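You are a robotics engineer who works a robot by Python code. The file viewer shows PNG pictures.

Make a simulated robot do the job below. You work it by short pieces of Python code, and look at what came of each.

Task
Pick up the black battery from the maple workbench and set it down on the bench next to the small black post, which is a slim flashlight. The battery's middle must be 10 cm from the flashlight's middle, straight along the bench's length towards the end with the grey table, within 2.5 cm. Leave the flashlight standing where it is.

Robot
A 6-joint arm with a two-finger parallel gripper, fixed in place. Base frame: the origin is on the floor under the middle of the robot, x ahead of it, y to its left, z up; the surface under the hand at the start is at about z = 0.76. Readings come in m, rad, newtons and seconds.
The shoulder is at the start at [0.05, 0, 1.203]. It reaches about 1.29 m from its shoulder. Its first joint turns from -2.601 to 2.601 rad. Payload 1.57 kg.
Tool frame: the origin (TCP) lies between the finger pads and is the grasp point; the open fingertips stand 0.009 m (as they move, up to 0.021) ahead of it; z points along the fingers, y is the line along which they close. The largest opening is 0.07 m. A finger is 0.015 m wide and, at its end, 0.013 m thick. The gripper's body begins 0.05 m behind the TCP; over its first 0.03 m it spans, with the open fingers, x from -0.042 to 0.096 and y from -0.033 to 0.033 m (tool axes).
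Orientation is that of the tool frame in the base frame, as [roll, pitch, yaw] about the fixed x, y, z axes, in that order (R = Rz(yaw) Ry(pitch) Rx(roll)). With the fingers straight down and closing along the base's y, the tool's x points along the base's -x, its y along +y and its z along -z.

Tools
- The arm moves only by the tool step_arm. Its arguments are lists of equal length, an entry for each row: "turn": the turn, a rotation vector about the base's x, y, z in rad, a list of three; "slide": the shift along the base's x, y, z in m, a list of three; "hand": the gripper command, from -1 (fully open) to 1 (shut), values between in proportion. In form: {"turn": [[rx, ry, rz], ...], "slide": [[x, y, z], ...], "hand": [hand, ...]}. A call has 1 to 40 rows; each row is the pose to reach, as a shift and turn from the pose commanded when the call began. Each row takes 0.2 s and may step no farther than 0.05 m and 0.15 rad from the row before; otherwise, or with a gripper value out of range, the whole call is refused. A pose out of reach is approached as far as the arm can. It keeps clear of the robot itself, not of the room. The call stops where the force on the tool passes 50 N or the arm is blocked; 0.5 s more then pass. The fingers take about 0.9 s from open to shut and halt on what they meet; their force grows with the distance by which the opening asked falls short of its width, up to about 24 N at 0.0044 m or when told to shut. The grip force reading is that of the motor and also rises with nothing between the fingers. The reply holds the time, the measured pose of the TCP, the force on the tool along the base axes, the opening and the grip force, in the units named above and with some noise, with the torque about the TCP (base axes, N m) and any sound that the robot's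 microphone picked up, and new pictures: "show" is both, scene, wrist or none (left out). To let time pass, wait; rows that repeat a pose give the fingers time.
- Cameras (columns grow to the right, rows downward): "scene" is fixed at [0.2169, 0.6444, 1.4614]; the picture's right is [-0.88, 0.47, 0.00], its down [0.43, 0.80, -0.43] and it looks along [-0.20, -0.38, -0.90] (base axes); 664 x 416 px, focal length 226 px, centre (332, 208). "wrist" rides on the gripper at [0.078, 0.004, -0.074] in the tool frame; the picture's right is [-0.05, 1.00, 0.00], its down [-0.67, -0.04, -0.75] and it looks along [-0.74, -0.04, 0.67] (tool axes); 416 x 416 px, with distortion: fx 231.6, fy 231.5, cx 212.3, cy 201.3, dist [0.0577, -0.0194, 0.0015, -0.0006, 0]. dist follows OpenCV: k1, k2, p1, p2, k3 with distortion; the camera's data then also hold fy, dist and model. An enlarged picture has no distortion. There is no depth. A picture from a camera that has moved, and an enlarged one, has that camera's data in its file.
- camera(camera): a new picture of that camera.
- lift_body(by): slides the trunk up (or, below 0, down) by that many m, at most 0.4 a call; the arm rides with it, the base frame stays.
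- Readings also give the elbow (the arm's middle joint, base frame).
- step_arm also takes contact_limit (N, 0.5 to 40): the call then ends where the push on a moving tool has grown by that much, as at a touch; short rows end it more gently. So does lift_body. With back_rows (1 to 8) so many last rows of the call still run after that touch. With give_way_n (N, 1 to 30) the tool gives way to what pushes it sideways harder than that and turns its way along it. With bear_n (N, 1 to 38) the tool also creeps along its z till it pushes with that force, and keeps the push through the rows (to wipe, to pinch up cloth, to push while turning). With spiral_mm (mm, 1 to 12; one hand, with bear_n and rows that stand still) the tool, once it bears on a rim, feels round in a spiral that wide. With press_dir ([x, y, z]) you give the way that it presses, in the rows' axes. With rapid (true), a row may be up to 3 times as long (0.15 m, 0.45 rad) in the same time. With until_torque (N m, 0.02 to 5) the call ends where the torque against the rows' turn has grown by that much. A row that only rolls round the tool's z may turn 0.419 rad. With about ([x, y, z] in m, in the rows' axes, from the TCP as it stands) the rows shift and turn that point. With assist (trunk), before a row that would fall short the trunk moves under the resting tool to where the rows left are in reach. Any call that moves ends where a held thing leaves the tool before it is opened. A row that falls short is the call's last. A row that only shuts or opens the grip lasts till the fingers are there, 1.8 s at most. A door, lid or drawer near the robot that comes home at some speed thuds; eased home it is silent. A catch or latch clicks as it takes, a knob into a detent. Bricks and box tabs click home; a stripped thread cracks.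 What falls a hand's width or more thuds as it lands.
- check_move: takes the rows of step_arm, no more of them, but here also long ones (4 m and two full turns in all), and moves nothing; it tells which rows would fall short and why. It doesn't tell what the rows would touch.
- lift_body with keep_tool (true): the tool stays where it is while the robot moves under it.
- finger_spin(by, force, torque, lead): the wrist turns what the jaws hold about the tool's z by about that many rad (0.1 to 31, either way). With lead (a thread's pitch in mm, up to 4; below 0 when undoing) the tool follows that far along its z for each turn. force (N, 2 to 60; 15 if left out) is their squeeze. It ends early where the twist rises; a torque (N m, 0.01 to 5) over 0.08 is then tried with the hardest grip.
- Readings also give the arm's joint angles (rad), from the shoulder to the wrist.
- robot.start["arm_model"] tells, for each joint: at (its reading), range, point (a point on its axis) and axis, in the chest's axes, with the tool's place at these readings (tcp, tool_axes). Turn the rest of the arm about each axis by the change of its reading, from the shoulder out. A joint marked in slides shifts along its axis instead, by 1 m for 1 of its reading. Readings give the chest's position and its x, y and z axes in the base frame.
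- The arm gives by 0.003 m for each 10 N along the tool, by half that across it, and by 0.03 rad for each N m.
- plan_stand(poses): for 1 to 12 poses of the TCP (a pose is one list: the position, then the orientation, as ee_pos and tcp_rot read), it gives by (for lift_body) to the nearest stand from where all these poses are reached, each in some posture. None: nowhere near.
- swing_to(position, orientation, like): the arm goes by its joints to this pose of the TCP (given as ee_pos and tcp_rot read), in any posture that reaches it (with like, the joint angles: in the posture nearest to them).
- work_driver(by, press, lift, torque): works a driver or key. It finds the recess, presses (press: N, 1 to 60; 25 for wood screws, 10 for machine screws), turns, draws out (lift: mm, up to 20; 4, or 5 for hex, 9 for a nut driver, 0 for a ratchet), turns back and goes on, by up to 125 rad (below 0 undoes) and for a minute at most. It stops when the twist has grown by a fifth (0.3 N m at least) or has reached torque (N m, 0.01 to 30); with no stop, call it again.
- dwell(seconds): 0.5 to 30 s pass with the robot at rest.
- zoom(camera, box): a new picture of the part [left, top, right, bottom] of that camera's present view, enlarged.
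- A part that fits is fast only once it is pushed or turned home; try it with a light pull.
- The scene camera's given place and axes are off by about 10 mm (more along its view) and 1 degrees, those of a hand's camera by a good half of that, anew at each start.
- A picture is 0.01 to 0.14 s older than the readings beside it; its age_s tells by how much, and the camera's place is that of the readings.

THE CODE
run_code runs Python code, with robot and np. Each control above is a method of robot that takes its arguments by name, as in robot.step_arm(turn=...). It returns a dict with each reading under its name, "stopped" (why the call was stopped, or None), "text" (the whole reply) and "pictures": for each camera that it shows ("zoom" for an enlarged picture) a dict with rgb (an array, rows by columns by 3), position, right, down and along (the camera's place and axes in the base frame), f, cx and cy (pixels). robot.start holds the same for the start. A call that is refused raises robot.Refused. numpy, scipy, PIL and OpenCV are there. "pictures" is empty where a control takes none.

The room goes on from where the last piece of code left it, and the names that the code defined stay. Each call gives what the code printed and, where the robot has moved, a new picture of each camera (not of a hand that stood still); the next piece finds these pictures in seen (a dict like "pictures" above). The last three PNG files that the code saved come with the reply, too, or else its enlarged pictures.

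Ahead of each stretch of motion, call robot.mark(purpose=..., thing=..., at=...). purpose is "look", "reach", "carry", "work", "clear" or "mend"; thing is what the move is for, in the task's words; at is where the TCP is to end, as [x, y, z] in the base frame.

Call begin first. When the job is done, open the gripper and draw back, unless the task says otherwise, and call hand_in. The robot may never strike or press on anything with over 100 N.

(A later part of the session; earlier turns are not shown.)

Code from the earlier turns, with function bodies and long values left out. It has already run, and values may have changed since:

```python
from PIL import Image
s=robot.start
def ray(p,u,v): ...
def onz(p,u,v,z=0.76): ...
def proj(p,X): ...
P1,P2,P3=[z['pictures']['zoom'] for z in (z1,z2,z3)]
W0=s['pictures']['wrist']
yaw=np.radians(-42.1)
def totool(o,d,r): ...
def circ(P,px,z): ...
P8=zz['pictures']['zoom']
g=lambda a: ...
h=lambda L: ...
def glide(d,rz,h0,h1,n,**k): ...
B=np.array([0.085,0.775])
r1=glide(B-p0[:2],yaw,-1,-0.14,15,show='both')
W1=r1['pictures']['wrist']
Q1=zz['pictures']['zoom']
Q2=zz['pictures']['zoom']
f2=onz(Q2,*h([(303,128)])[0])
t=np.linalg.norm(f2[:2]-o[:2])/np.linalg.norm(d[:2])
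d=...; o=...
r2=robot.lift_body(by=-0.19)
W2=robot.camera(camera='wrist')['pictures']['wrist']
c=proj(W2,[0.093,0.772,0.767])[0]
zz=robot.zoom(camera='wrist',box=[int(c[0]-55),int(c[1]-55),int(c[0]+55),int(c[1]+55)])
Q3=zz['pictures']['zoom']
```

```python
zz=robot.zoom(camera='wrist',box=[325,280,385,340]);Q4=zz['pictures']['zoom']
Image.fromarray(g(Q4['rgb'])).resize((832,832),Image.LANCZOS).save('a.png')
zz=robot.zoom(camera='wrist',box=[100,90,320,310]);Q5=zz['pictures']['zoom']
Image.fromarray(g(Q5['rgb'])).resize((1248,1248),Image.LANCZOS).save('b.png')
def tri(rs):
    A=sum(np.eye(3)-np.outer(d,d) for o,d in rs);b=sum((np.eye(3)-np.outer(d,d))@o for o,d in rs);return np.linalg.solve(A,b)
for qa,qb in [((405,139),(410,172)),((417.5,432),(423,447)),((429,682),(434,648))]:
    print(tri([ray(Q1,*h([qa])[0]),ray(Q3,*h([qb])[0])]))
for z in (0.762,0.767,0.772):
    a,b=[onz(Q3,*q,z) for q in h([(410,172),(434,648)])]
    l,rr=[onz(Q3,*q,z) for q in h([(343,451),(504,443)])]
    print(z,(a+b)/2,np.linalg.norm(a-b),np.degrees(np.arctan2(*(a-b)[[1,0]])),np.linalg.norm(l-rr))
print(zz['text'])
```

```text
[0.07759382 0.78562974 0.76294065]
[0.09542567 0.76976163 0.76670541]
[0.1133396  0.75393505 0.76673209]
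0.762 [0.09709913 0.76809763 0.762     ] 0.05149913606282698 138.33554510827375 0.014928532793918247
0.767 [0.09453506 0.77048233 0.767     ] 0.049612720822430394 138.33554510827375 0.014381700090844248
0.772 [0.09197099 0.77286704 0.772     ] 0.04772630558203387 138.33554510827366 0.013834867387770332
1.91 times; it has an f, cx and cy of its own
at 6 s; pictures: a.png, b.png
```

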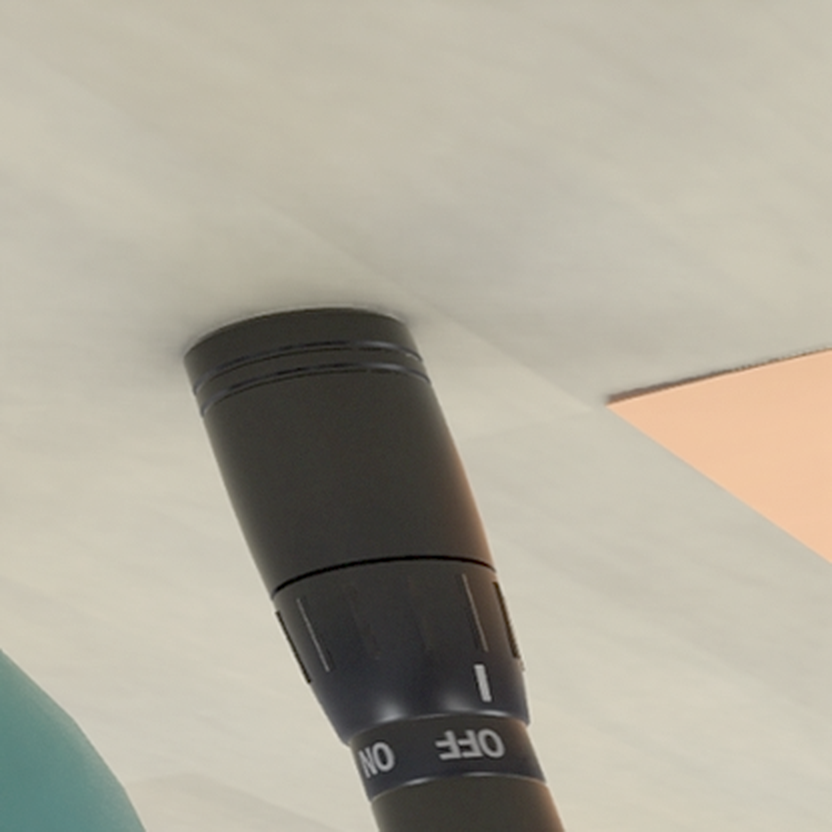

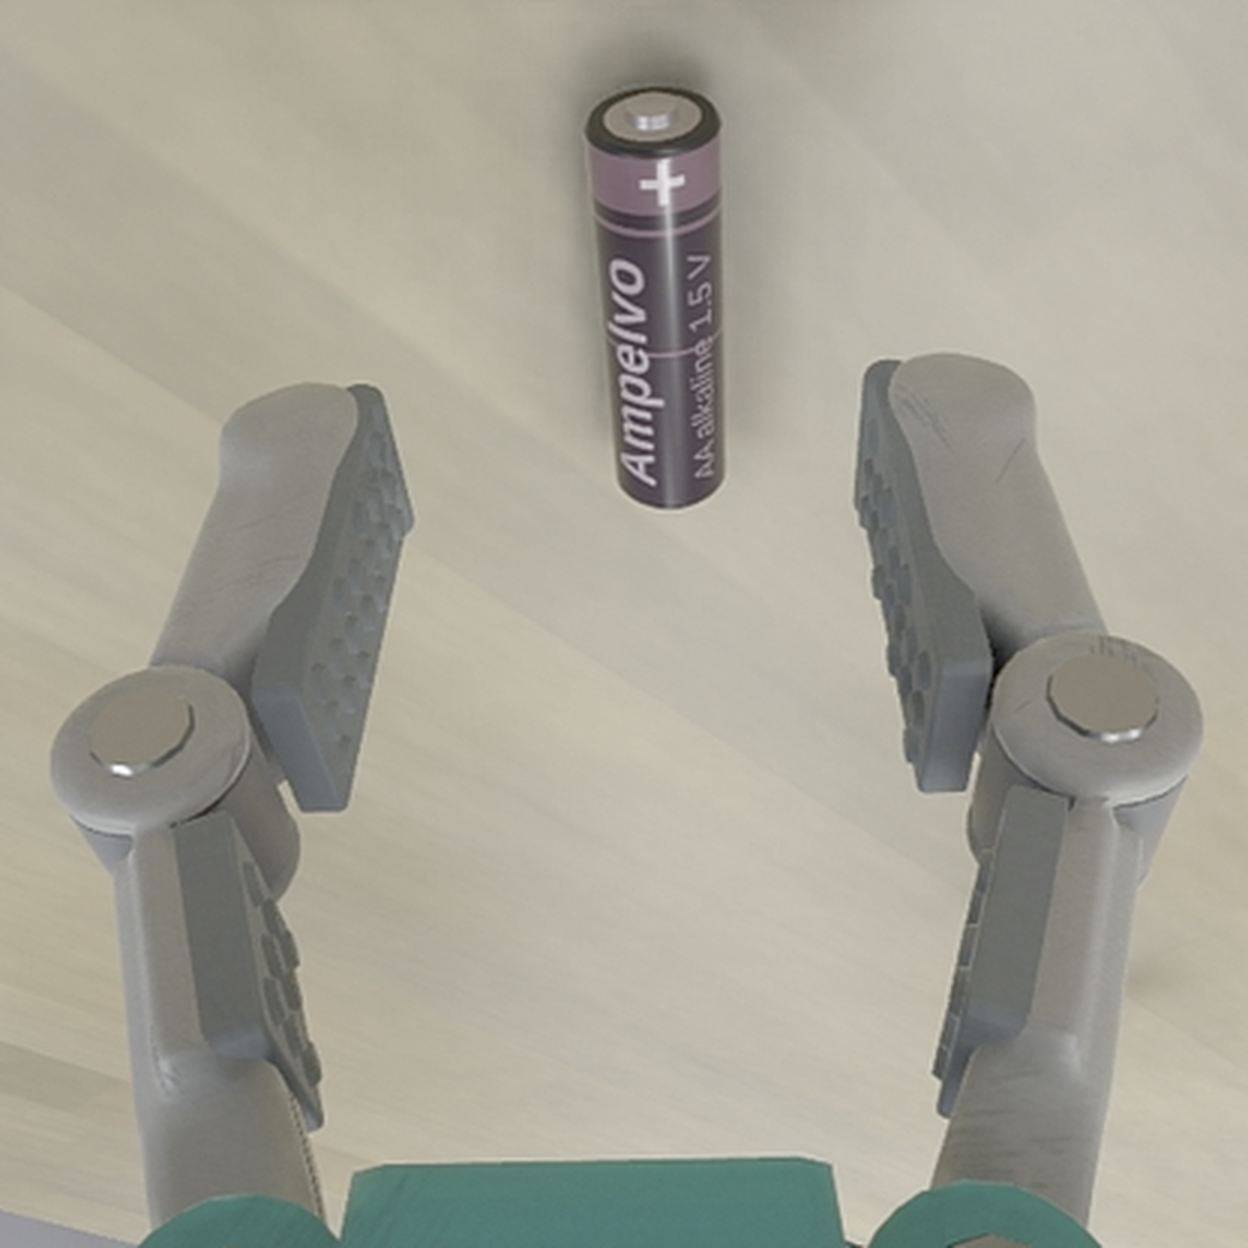

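```python
t3=lambda u,v:((u+.5)/3-.5,(v+.5)/3-.5)
for nm,L,Rr in [('near tip',(382,388),(866,365)),('far tip',(414,520),(853,500)),('far root',(348,810),(920,792))]:
    o,d1=ray(Q5,*t3(*L));_,d2=ray(Q5,*t3(*Rr))
    ty=np.array([np.cos(np.radians(47.9)),np.sin(np.radians(47.9)),0])
    for w in (0.040,0.042):
        t=np.linalg.lstsq(np.stack([-d1,d2],1),w*ty,rcond=None)[0]
        print(nm,w,o+(t[0]*d1+t[1]*d2)/2)
fl=[(np.array(P8['position']),(lambda v:v/np.linalg.norm(v))(np.array([0.47299,0.69743,0.76])-P8['position'])),ray(Q2,*h([(303,128)])[0]),ray(Q4,*h([(296,344)])[0])]
print('flash',tri(fl),onz(Q4,*h([(296,344)])[0]))
print('paper',tri([ray(P3,220,295),ray(Q2,*h([(476,187)])[0]),ray(Q4,*h([(608,402)])[0])]))
```

```text
near tip 0.04 [0.07427531 0.78452643 0.80980257]
near tip 0.042 [0.07663408 0.78209275 0.8053677 ]
far tip 0.04 [0.08546098 0.77444665 0.80975837]
far tip 0.042 [0.08837903 0.77150898 0.80532129]
far root 0.04 [0.08144225 0.77851499 0.84554502]
far root 0.042 [0.08415936 0.77578074 0.84289727]
flash [0.47534699 0.70077731 0.76222163] [0.48701604 0.69787137 0.76      ]
paper [0.52096481 0.71952303 0.76313493]
at 6 s; pictures: none, as the robot has not moved
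```

```python
G=B+np.array([0.011,-0.006])
robot.mark(purpose='reach',thing='black battery',at=[G[0],G[1],0.783])
r3=glide(G-B,0,-0.14,-0.14,2)
r4=robot.lift_body(by=-0.0437,contact_limit=4);print(r4['text'])
zz=robot.zoom(camera='wrist',box=[120,100,300,280]);Q6=zz['pictures']['zoom']
Image.fromarray(g(Q6['rgb'])).resize((832,832),Image.LANCZOS).save('a.png')
```

```text
clock: 10.0
ee_pos: [0.094, 0.7708, 0.783]
tcp_rot: [3.14, -0.001, 2.41]
force: [-0.5, 0.4, 0.3]
moment: [0.01, 0.02, 0.01]
opening: 0.0399
grasp_force: 0.1
joint angles: [-1.513, 0.0, 0.147, 0.147, -0.002, -1.571, 2.246]
elbow: [0.0884, 0.6693, 0.9673]
trunk travel left (down, up): [-0.464, 0.506]
chest position: [0.0007, -0.0001, 0.9694]
chest axes: [[1.0, 0.0, 0.0001], [0.0, 1.0, -0.0002], [-0.0001, 0.0002, 1.0]]
at 10 s; pictures: scene, wrist, a.png
```

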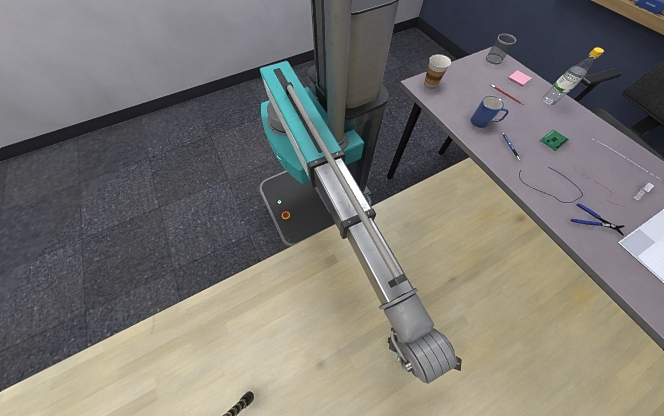

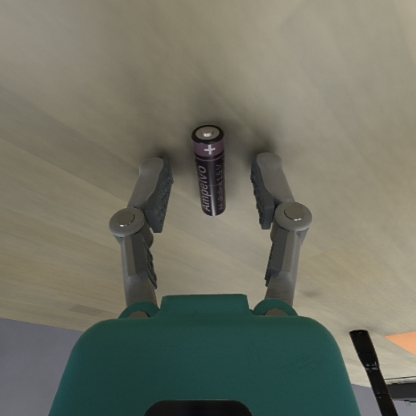

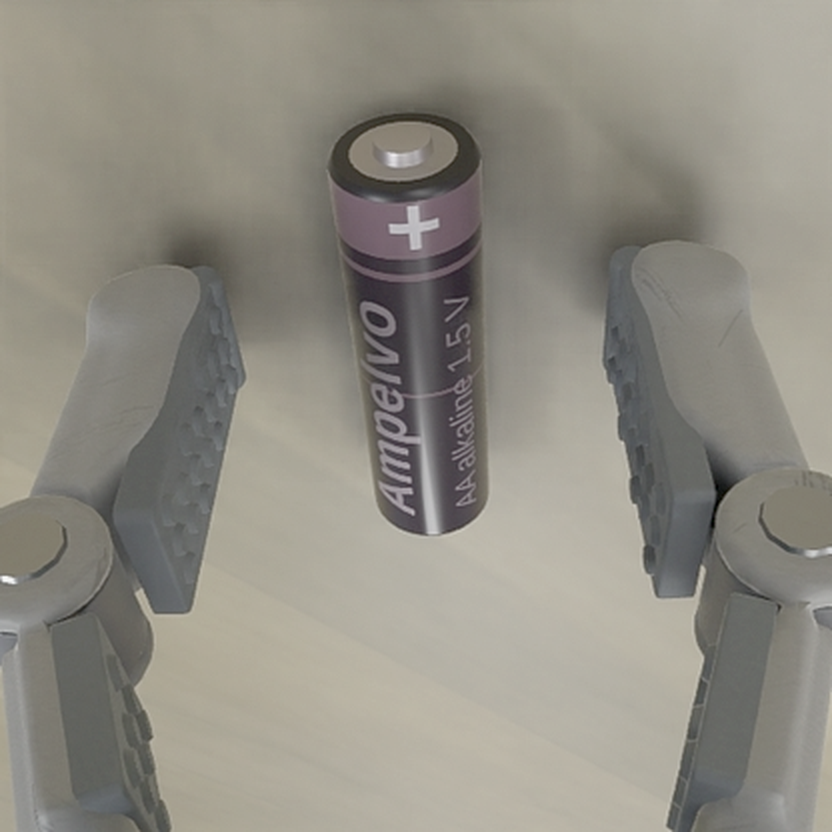

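```python
r5=robot.step_arm(turn=[[0,0,0]],slide=[[0,0,0]],hand=[1]);print(r5['text'])
zz=robot.zoom(camera='wrist',box=[120,100,300,280]);Q7=zz['pictures']['zoom']
Image.fromarray(g(Q7['rgb'])).resize((832,832),Image.LANCZOS).save('a.png')
T=np.array([0.3755,0.7005])
print(robot.check_move(turn=[[0,0,-yaw]],slide=[[*(T-G),0]],hand=[1])['text'])
```

```text
clock: 11.0
ee_pos: [0.094, 0.7708, 0.7831]
tcp_rot: [3.14, -0.001, 2.41]
force: [-0.3, 0.4, -0.1]
mean force: [0.05, -0.15, -0.08]
moment: [-0.02, -0.01, 0.01]
opening: 0.0141
grasp_force: 24.0
joint angles: [-1.515, 0.0, 0.147, 0.147, -0.002, -1.571, 2.246]
elbow: [0.0884, 0.6693, 0.9673]
joints allow a turn about the tool's z of: [0.698, -5.236]
trunk travel left (down, up): [-0.464, 0.506]
chest position: [0.0007, -0.0001, 0.9695]
chest axes: [[1.0, 0.0, 0.0001], [0.0, 1.0, -0.0001], [-0.0001, 0.0001, 1.0]]
every row is in reach
at 11 s; pictures: scene, wrist, a.png
```

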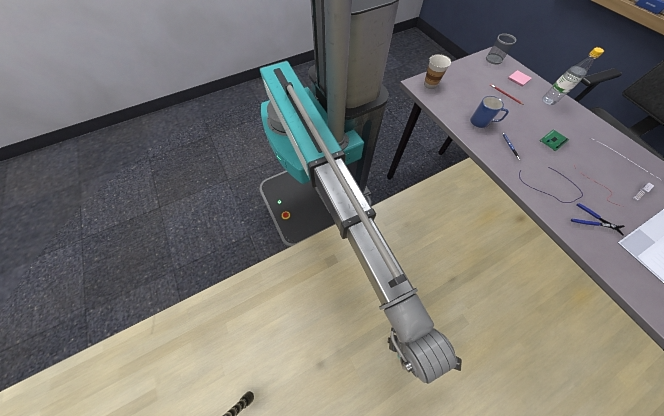

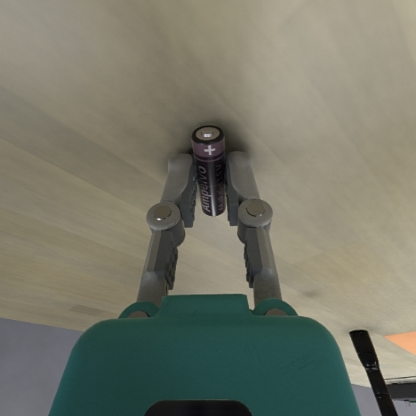

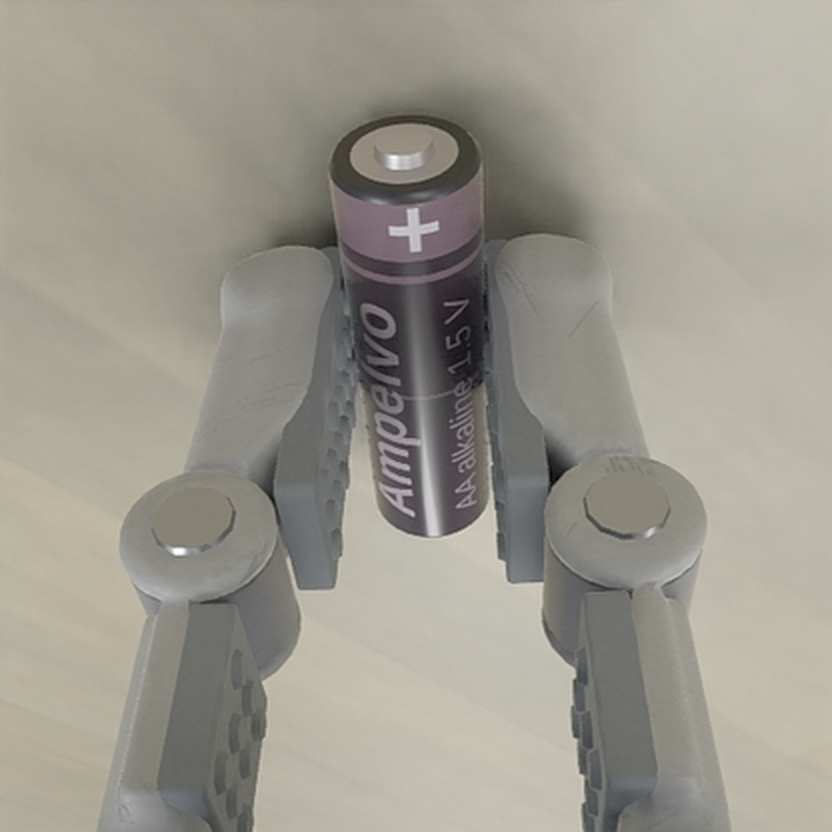

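```python
T=np.array([0.376,0.700])
robot.mark(purpose='carry',thing='black battery',at=[T[0],T[1],0.783])
r6=robot.lift_body(by=0.06);print(r6['stopped'],r6['opening'],r6['ee_pos'])
assert r6['stopped'] is None and r6['opening']>0.011
r7=glide(T-G,-yaw,1,1,12,show='both');print(r7['text'])
W3=r7['pictures']['wrist']
Image.fromarray(g(W3['rgb'])).resize((1248,1248),Image.LANCZOS).save('a.png')
zz=robot.zoom(camera='scene',box=[150,296,342,416])
Image.fromarray(g(zz['pictures']['zoom']['rgb'])).save('b.png')
```

```text
None 0.0141 [0.0937, 0.7706, 0.844]
clock: 14.9
ee_pos: [0.3746, 0.7021, 0.8415]
tcp_rot: [-3.138, 0.002, 3.137]
force: [-0.2, 0.8, -0.4]
moment: [0.02, -0.03, 0.02]
opening: 0.0141
grasp_force: 23.6
joint angles: [-1.138, 0.0, 0.147, 0.147, -0.002, -1.573, 1.141]
elbow: [0.3335, 0.6137, 1.0293]
joints allow a turn about the tool's z of: [1.745, -4.014]
trunk travel left (down, up): [-0.524, 0.446]
chest position: [-0.0001, 0.0003, 1.0289]
chest axes: [[1.0, 0.0, 0.0], [0.0, 1.0, -0.0001], [0.0, 0.0001, 1.0]]
at 15 s; pictures: scene, wrist, a.png, b.png
```

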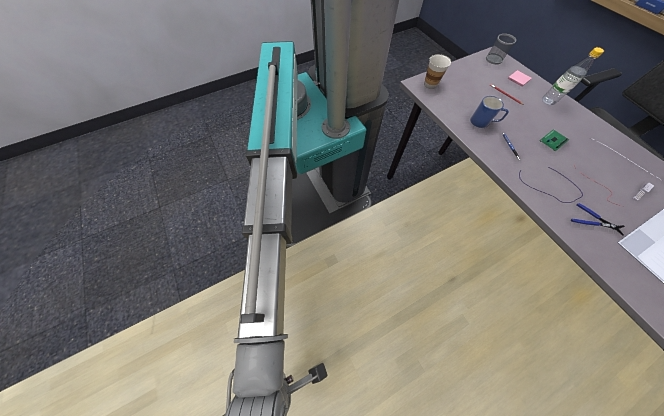

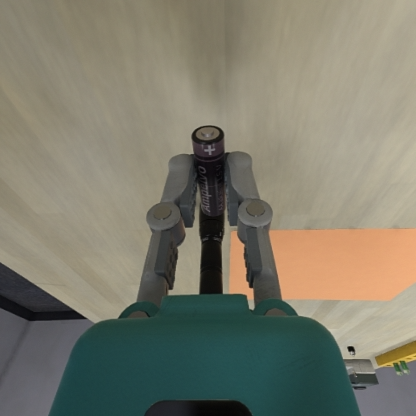

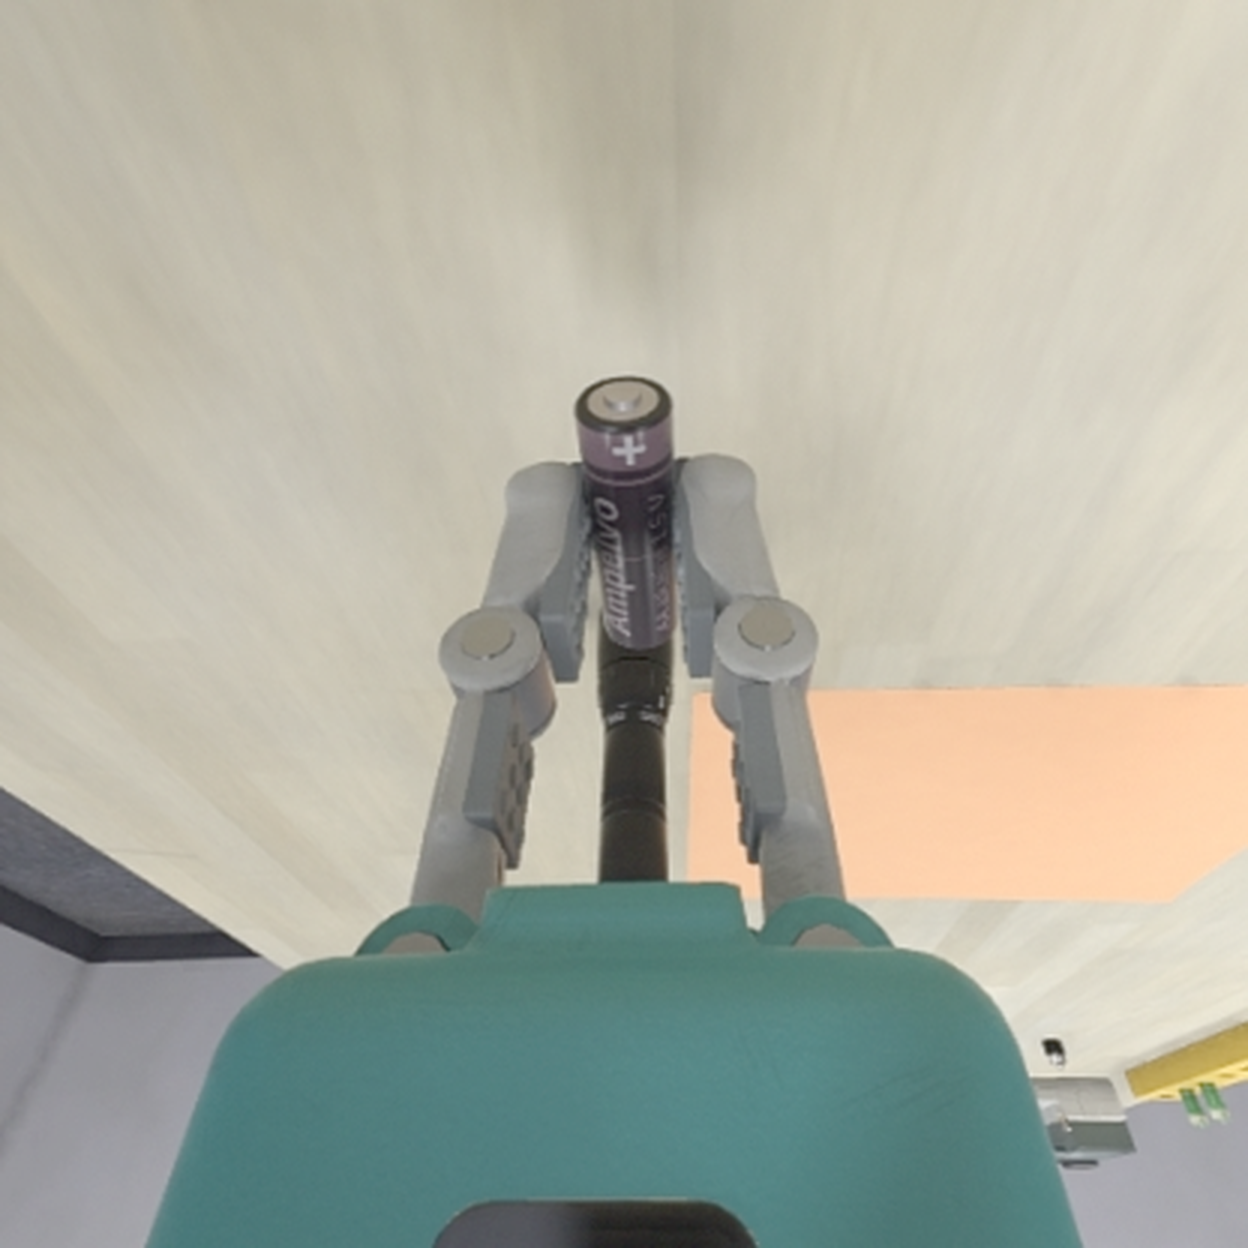

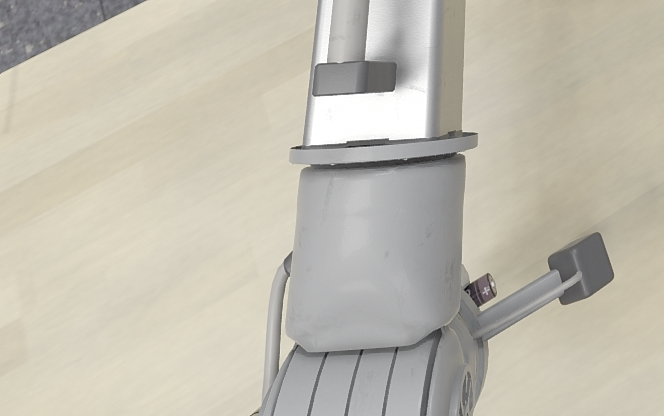

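```python
print('paper corner',onz(W3,*t3(694,692),0.762),' expected (0.521,0.7195)')
print('flash proj',proj(W3,[[0.4753,0.7008,0.76],[0.4753,0.7008,0.84]])*3)
S3=r7['pictures']['scene']
for z in (1.06,1.03,0.98): print('cable',onz(S3,228,400,z))
# ring on the flashlight head (near side), from three views
print('ring',tri([ray(Q2,*h([(325,201)])[0]),ray(Q4,*h([(382,559)])[0]),ray(W3,*t3(635,658))]))
```

```text
paper corner [0.51851484 0.71606775 0.762     ]  expected (0.521,0.7195)
flash proj [[648.11309258 614.78563335]
 [650.42362698 845.88600046]]
cable [0.39645022 0.67028958 1.06      ]
cable [0.40986952 0.67222453 1.03      ]
cable [0.43223502 0.67544944 0.98      ]
ring [0.46912699 0.7016291  0.78686044]
at 15 s; pictures: none, as the robot has not moved
```

```python
robot.mark(purpose='carry',thing='black battery',at=[T[0],T[1],0.783])
r8=robot.lift_body(by=-0.0607,contact_limit=3);print(r8['text'])
zz=robot.zoom(camera='wrist',box=[110,105,310,305]);Q8=zz['pictures']['zoom']
Image.fromarray(g(Q8['rgb'])).resize((832,832),Image.LANCZOS).save('a.png')
```

```text
clock: 19.4
ee_pos: [0.3743, 0.7022, 0.7831]
tcp_rot: [-3.14, 0.002, 3.136]
force: [1.1, -0.2, 3.8]
moment: [0.04, -0.04, -0.04]
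opening: 0.0141
grasp_force: 24.1
joint angles: [-1.14, 0.0, 0.147, 0.147, -0.002, -1.573, 1.143]
elbow: [0.3337, 0.6108, 0.9656]
trunk travel left (down, up): [-0.464, 0.506]
chest position: [-0.0005, -0.0001, 0.9693]
chest axes: [[1.0, 0.0, 0.0001], [0.0, 1.0, 0.0002], [-0.0001, -0.0002, 1.0]]
stopped: the force on the tool changed by as much as was asked; the commanded pose is now the measured one
at 19 s; pictures: scene, wrist, a.png
```

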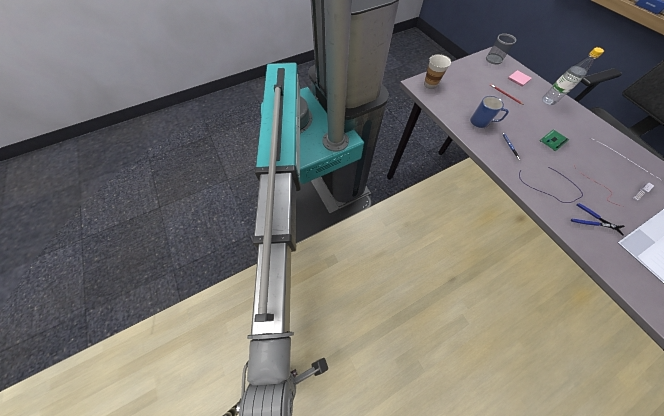

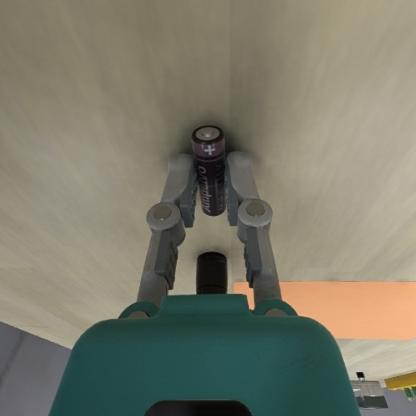

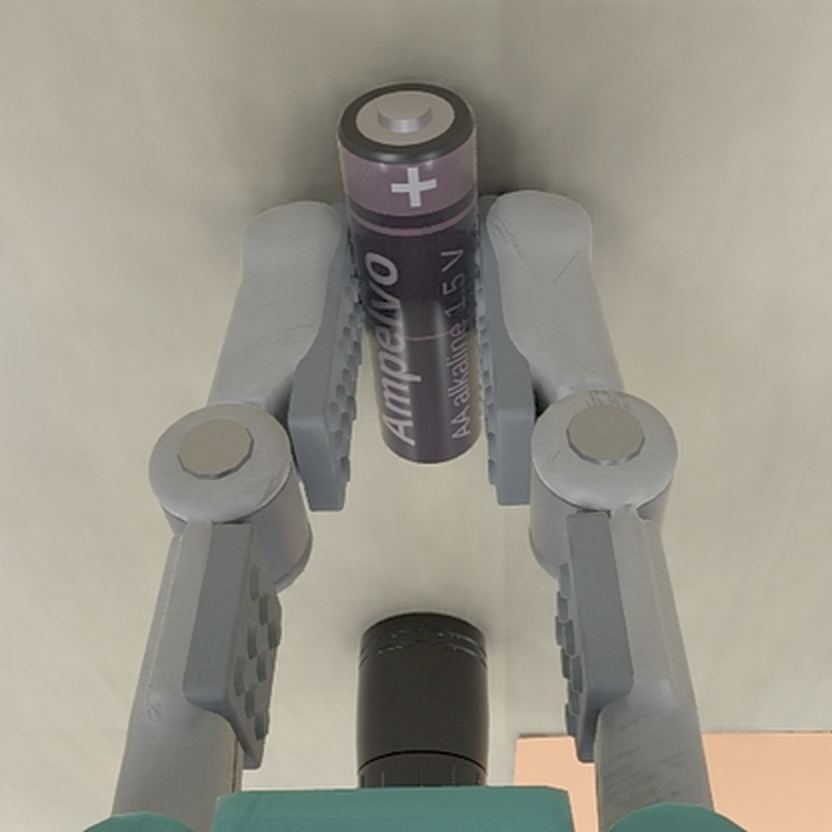

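```python
a,b=[onz(Q8,*q,0.767) for q in h([(406,120),(430,428)])]
fc=onz(Q8,*h([(423,612)])[0])+[0.0126,0,0]
print((a+b)/2,fc,(a+b)/2-fc)
assert np.linalg.norm(((a+b)/2-fc)[:2]-[-0.1,0])<0.012
robot.mark(purpose='clear',thing='black battery',at=[T[0],T[1],0.963])
hs=[0.55,0.45,0.2,-0.3,-1]
r9=robot.step_arm(turn=[[0,0,0]]*len(hs),slide=[[0,0,0]]*len(hs),hand=hs,show='wrist');print(r9['text'])
zz=robot.zoom(camera='wrist',box=[110,105,310,305]);Q9=zz['pictures']['zoom']
Image.fromarray(g(Q9['rgb'])).resize((832,832),Image.LANCZOS).save('a.png')
```

```text
[0.37631098 0.70260027 0.767     ] [0.47716596 0.69767546 0.76      ] [-0.10085499  0.0049248   0.007     ]
clock: 22.2
ee_pos: [0.3742, 0.7024, 0.7828]
tcp_rot: [-3.14, 0.002, 3.137]
force: [-0.1, -0.7, 0.4]
mean force: [-0.11, 0.06, 0.44]
moment: [-0.01, 0.04, 0.04]
opening: 0.0695
grasp_force: 0.1
joint angles: [-1.14, 0.0, 0.147, 0.147, -0.002, -1.573, 1.143]
elbow: [0.3337, 0.6108, 0.9656]
joints allow a turn about the tool's z of: [1.745, -4.014]
trunk travel left (down, up): [-0.464, 0.506]
chest position: [-0.0004, 0.0002, 0.9693]
chest axes: [[1.0, 0.0, 0.0], [0.0, 1.0, -0.0001], [0.0, 0.0001, 1.0]]
at 22 s; pictures: scene, wrist, a.png
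```

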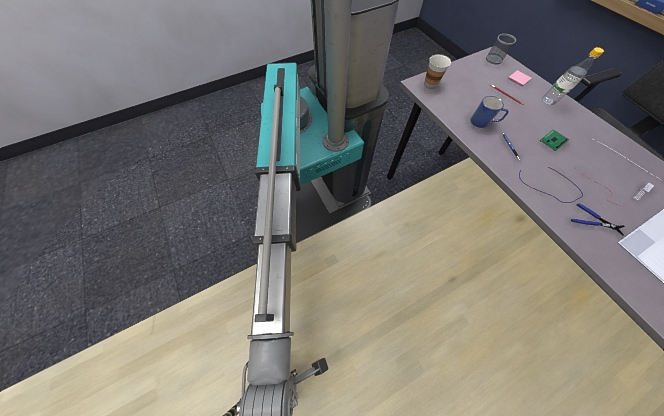

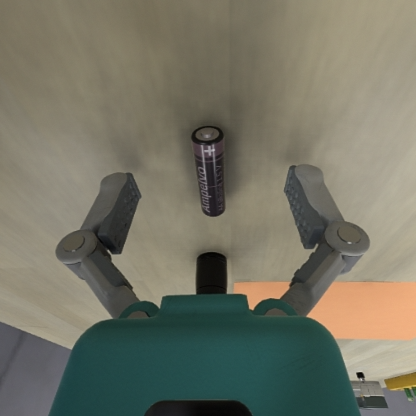

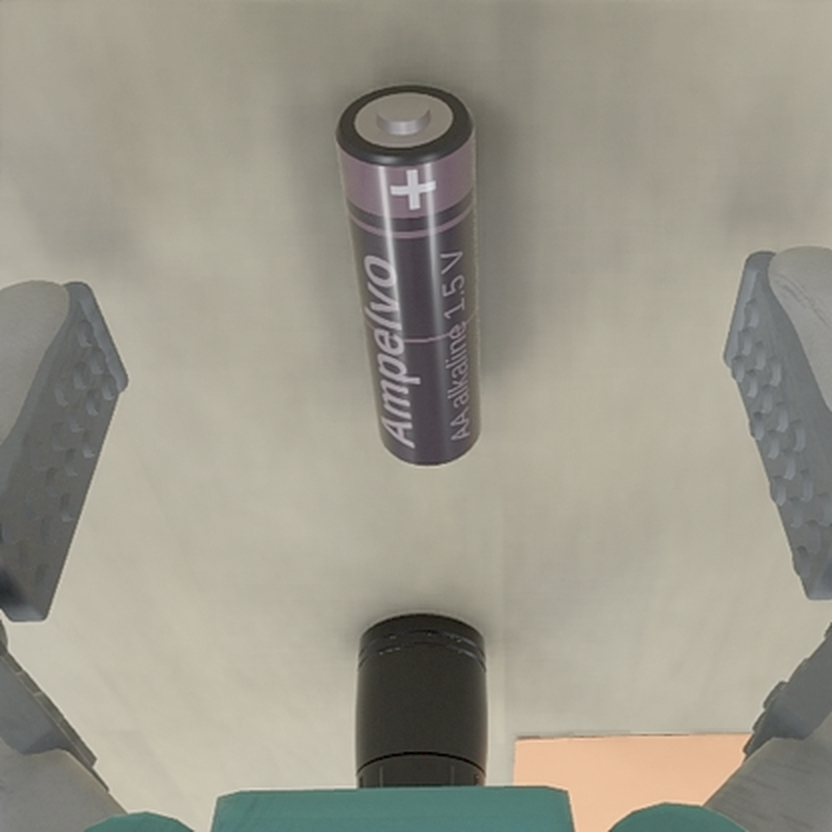

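```python
robot.mark(purpose='clear',thing='black battery',at=[T[0],T[1],0.963])
r10=robot.lift_body(by=0.18);print(r10['text'])
zz=robot.zoom(camera='wrist',box=[102,10,322,230]);Q10=zz['pictures']['zoom']
Image.fromarray(g(Q10['rgb'])).resize((1248,1248),Image.LANCZOS).save('a.png')
```

```text
clock: 24.7
ee_pos: [0.374, 0.7031, 0.9621]
tcp_rot: [-3.14, 0.002, 3.137]
force: [-0.1, 0.2, 0.4]
moment: [-0.02, -0.01, -0.05]
opening: 0.0695
grasp_force: 0.1
joint angles: [-1.14, 0.0, 0.147, 0.147, -0.002, -1.573, 1.143]
elbow: [0.3298, 0.6138, 1.1471]
trunk travel left (down, up): [-0.644, 0.326]
chest position: [-0.0001, 0.0005, 1.1494]
chest axes: [[1.0, 0.0, 0.0], [0.0, 1.0, -0.0001], [0.0, 0.0001, 1.0]]
at 25 s; pictures: scene, wrist, a.png
```

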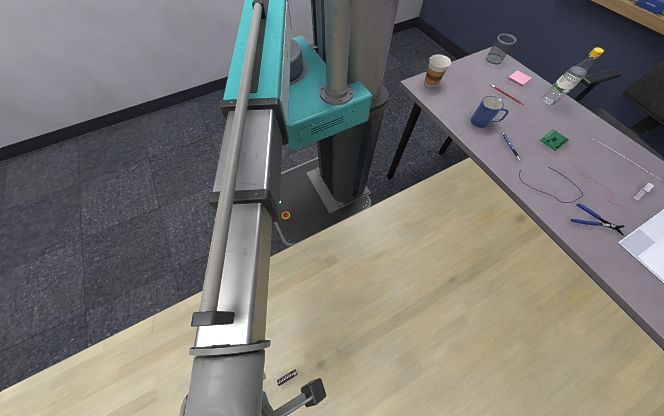

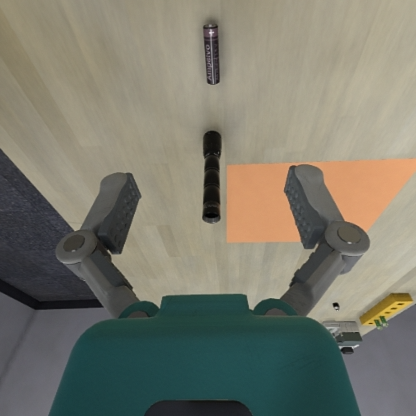

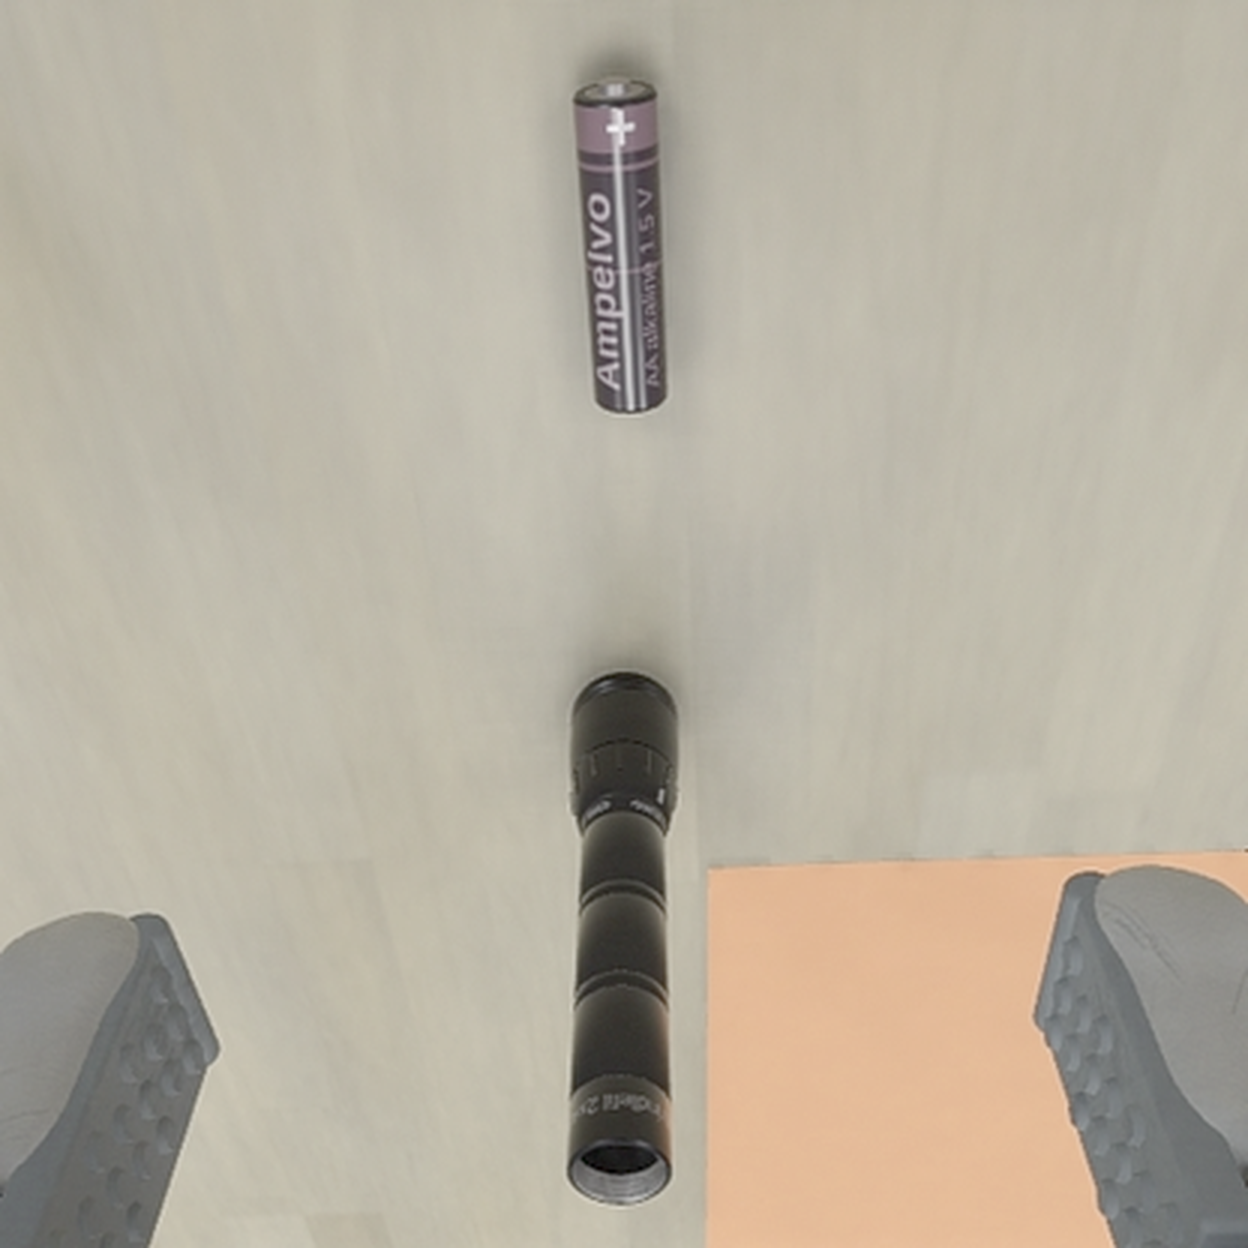

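```python
a,b=[onz(Q10,*t3(*q),0.767) for q in [(615,88),(631,400)]]
fc=onz(Q10,*t3(624,672))+[0.0126,0,0]
print('wrist',(a+b)/2,fc,(a+b)/2-fc)
bs=onz(seen['scene'],287,377,0.767);print('scene',bs,bs[:2]-[0.4853,0.7098])
```

```text
wrist [0.37534531 0.70276384 0.767     ] [0.47537851 0.69748651 0.76      ] [-0.10003319  0.00527733  0.007     ]
scene [0.38339134 0.71510364 0.767     ] [-0.10190866  0.00530364]
at 25 s; pictures: none, as the robot has not moved
```

Request:
hand_in()

```text
Handed in.
```

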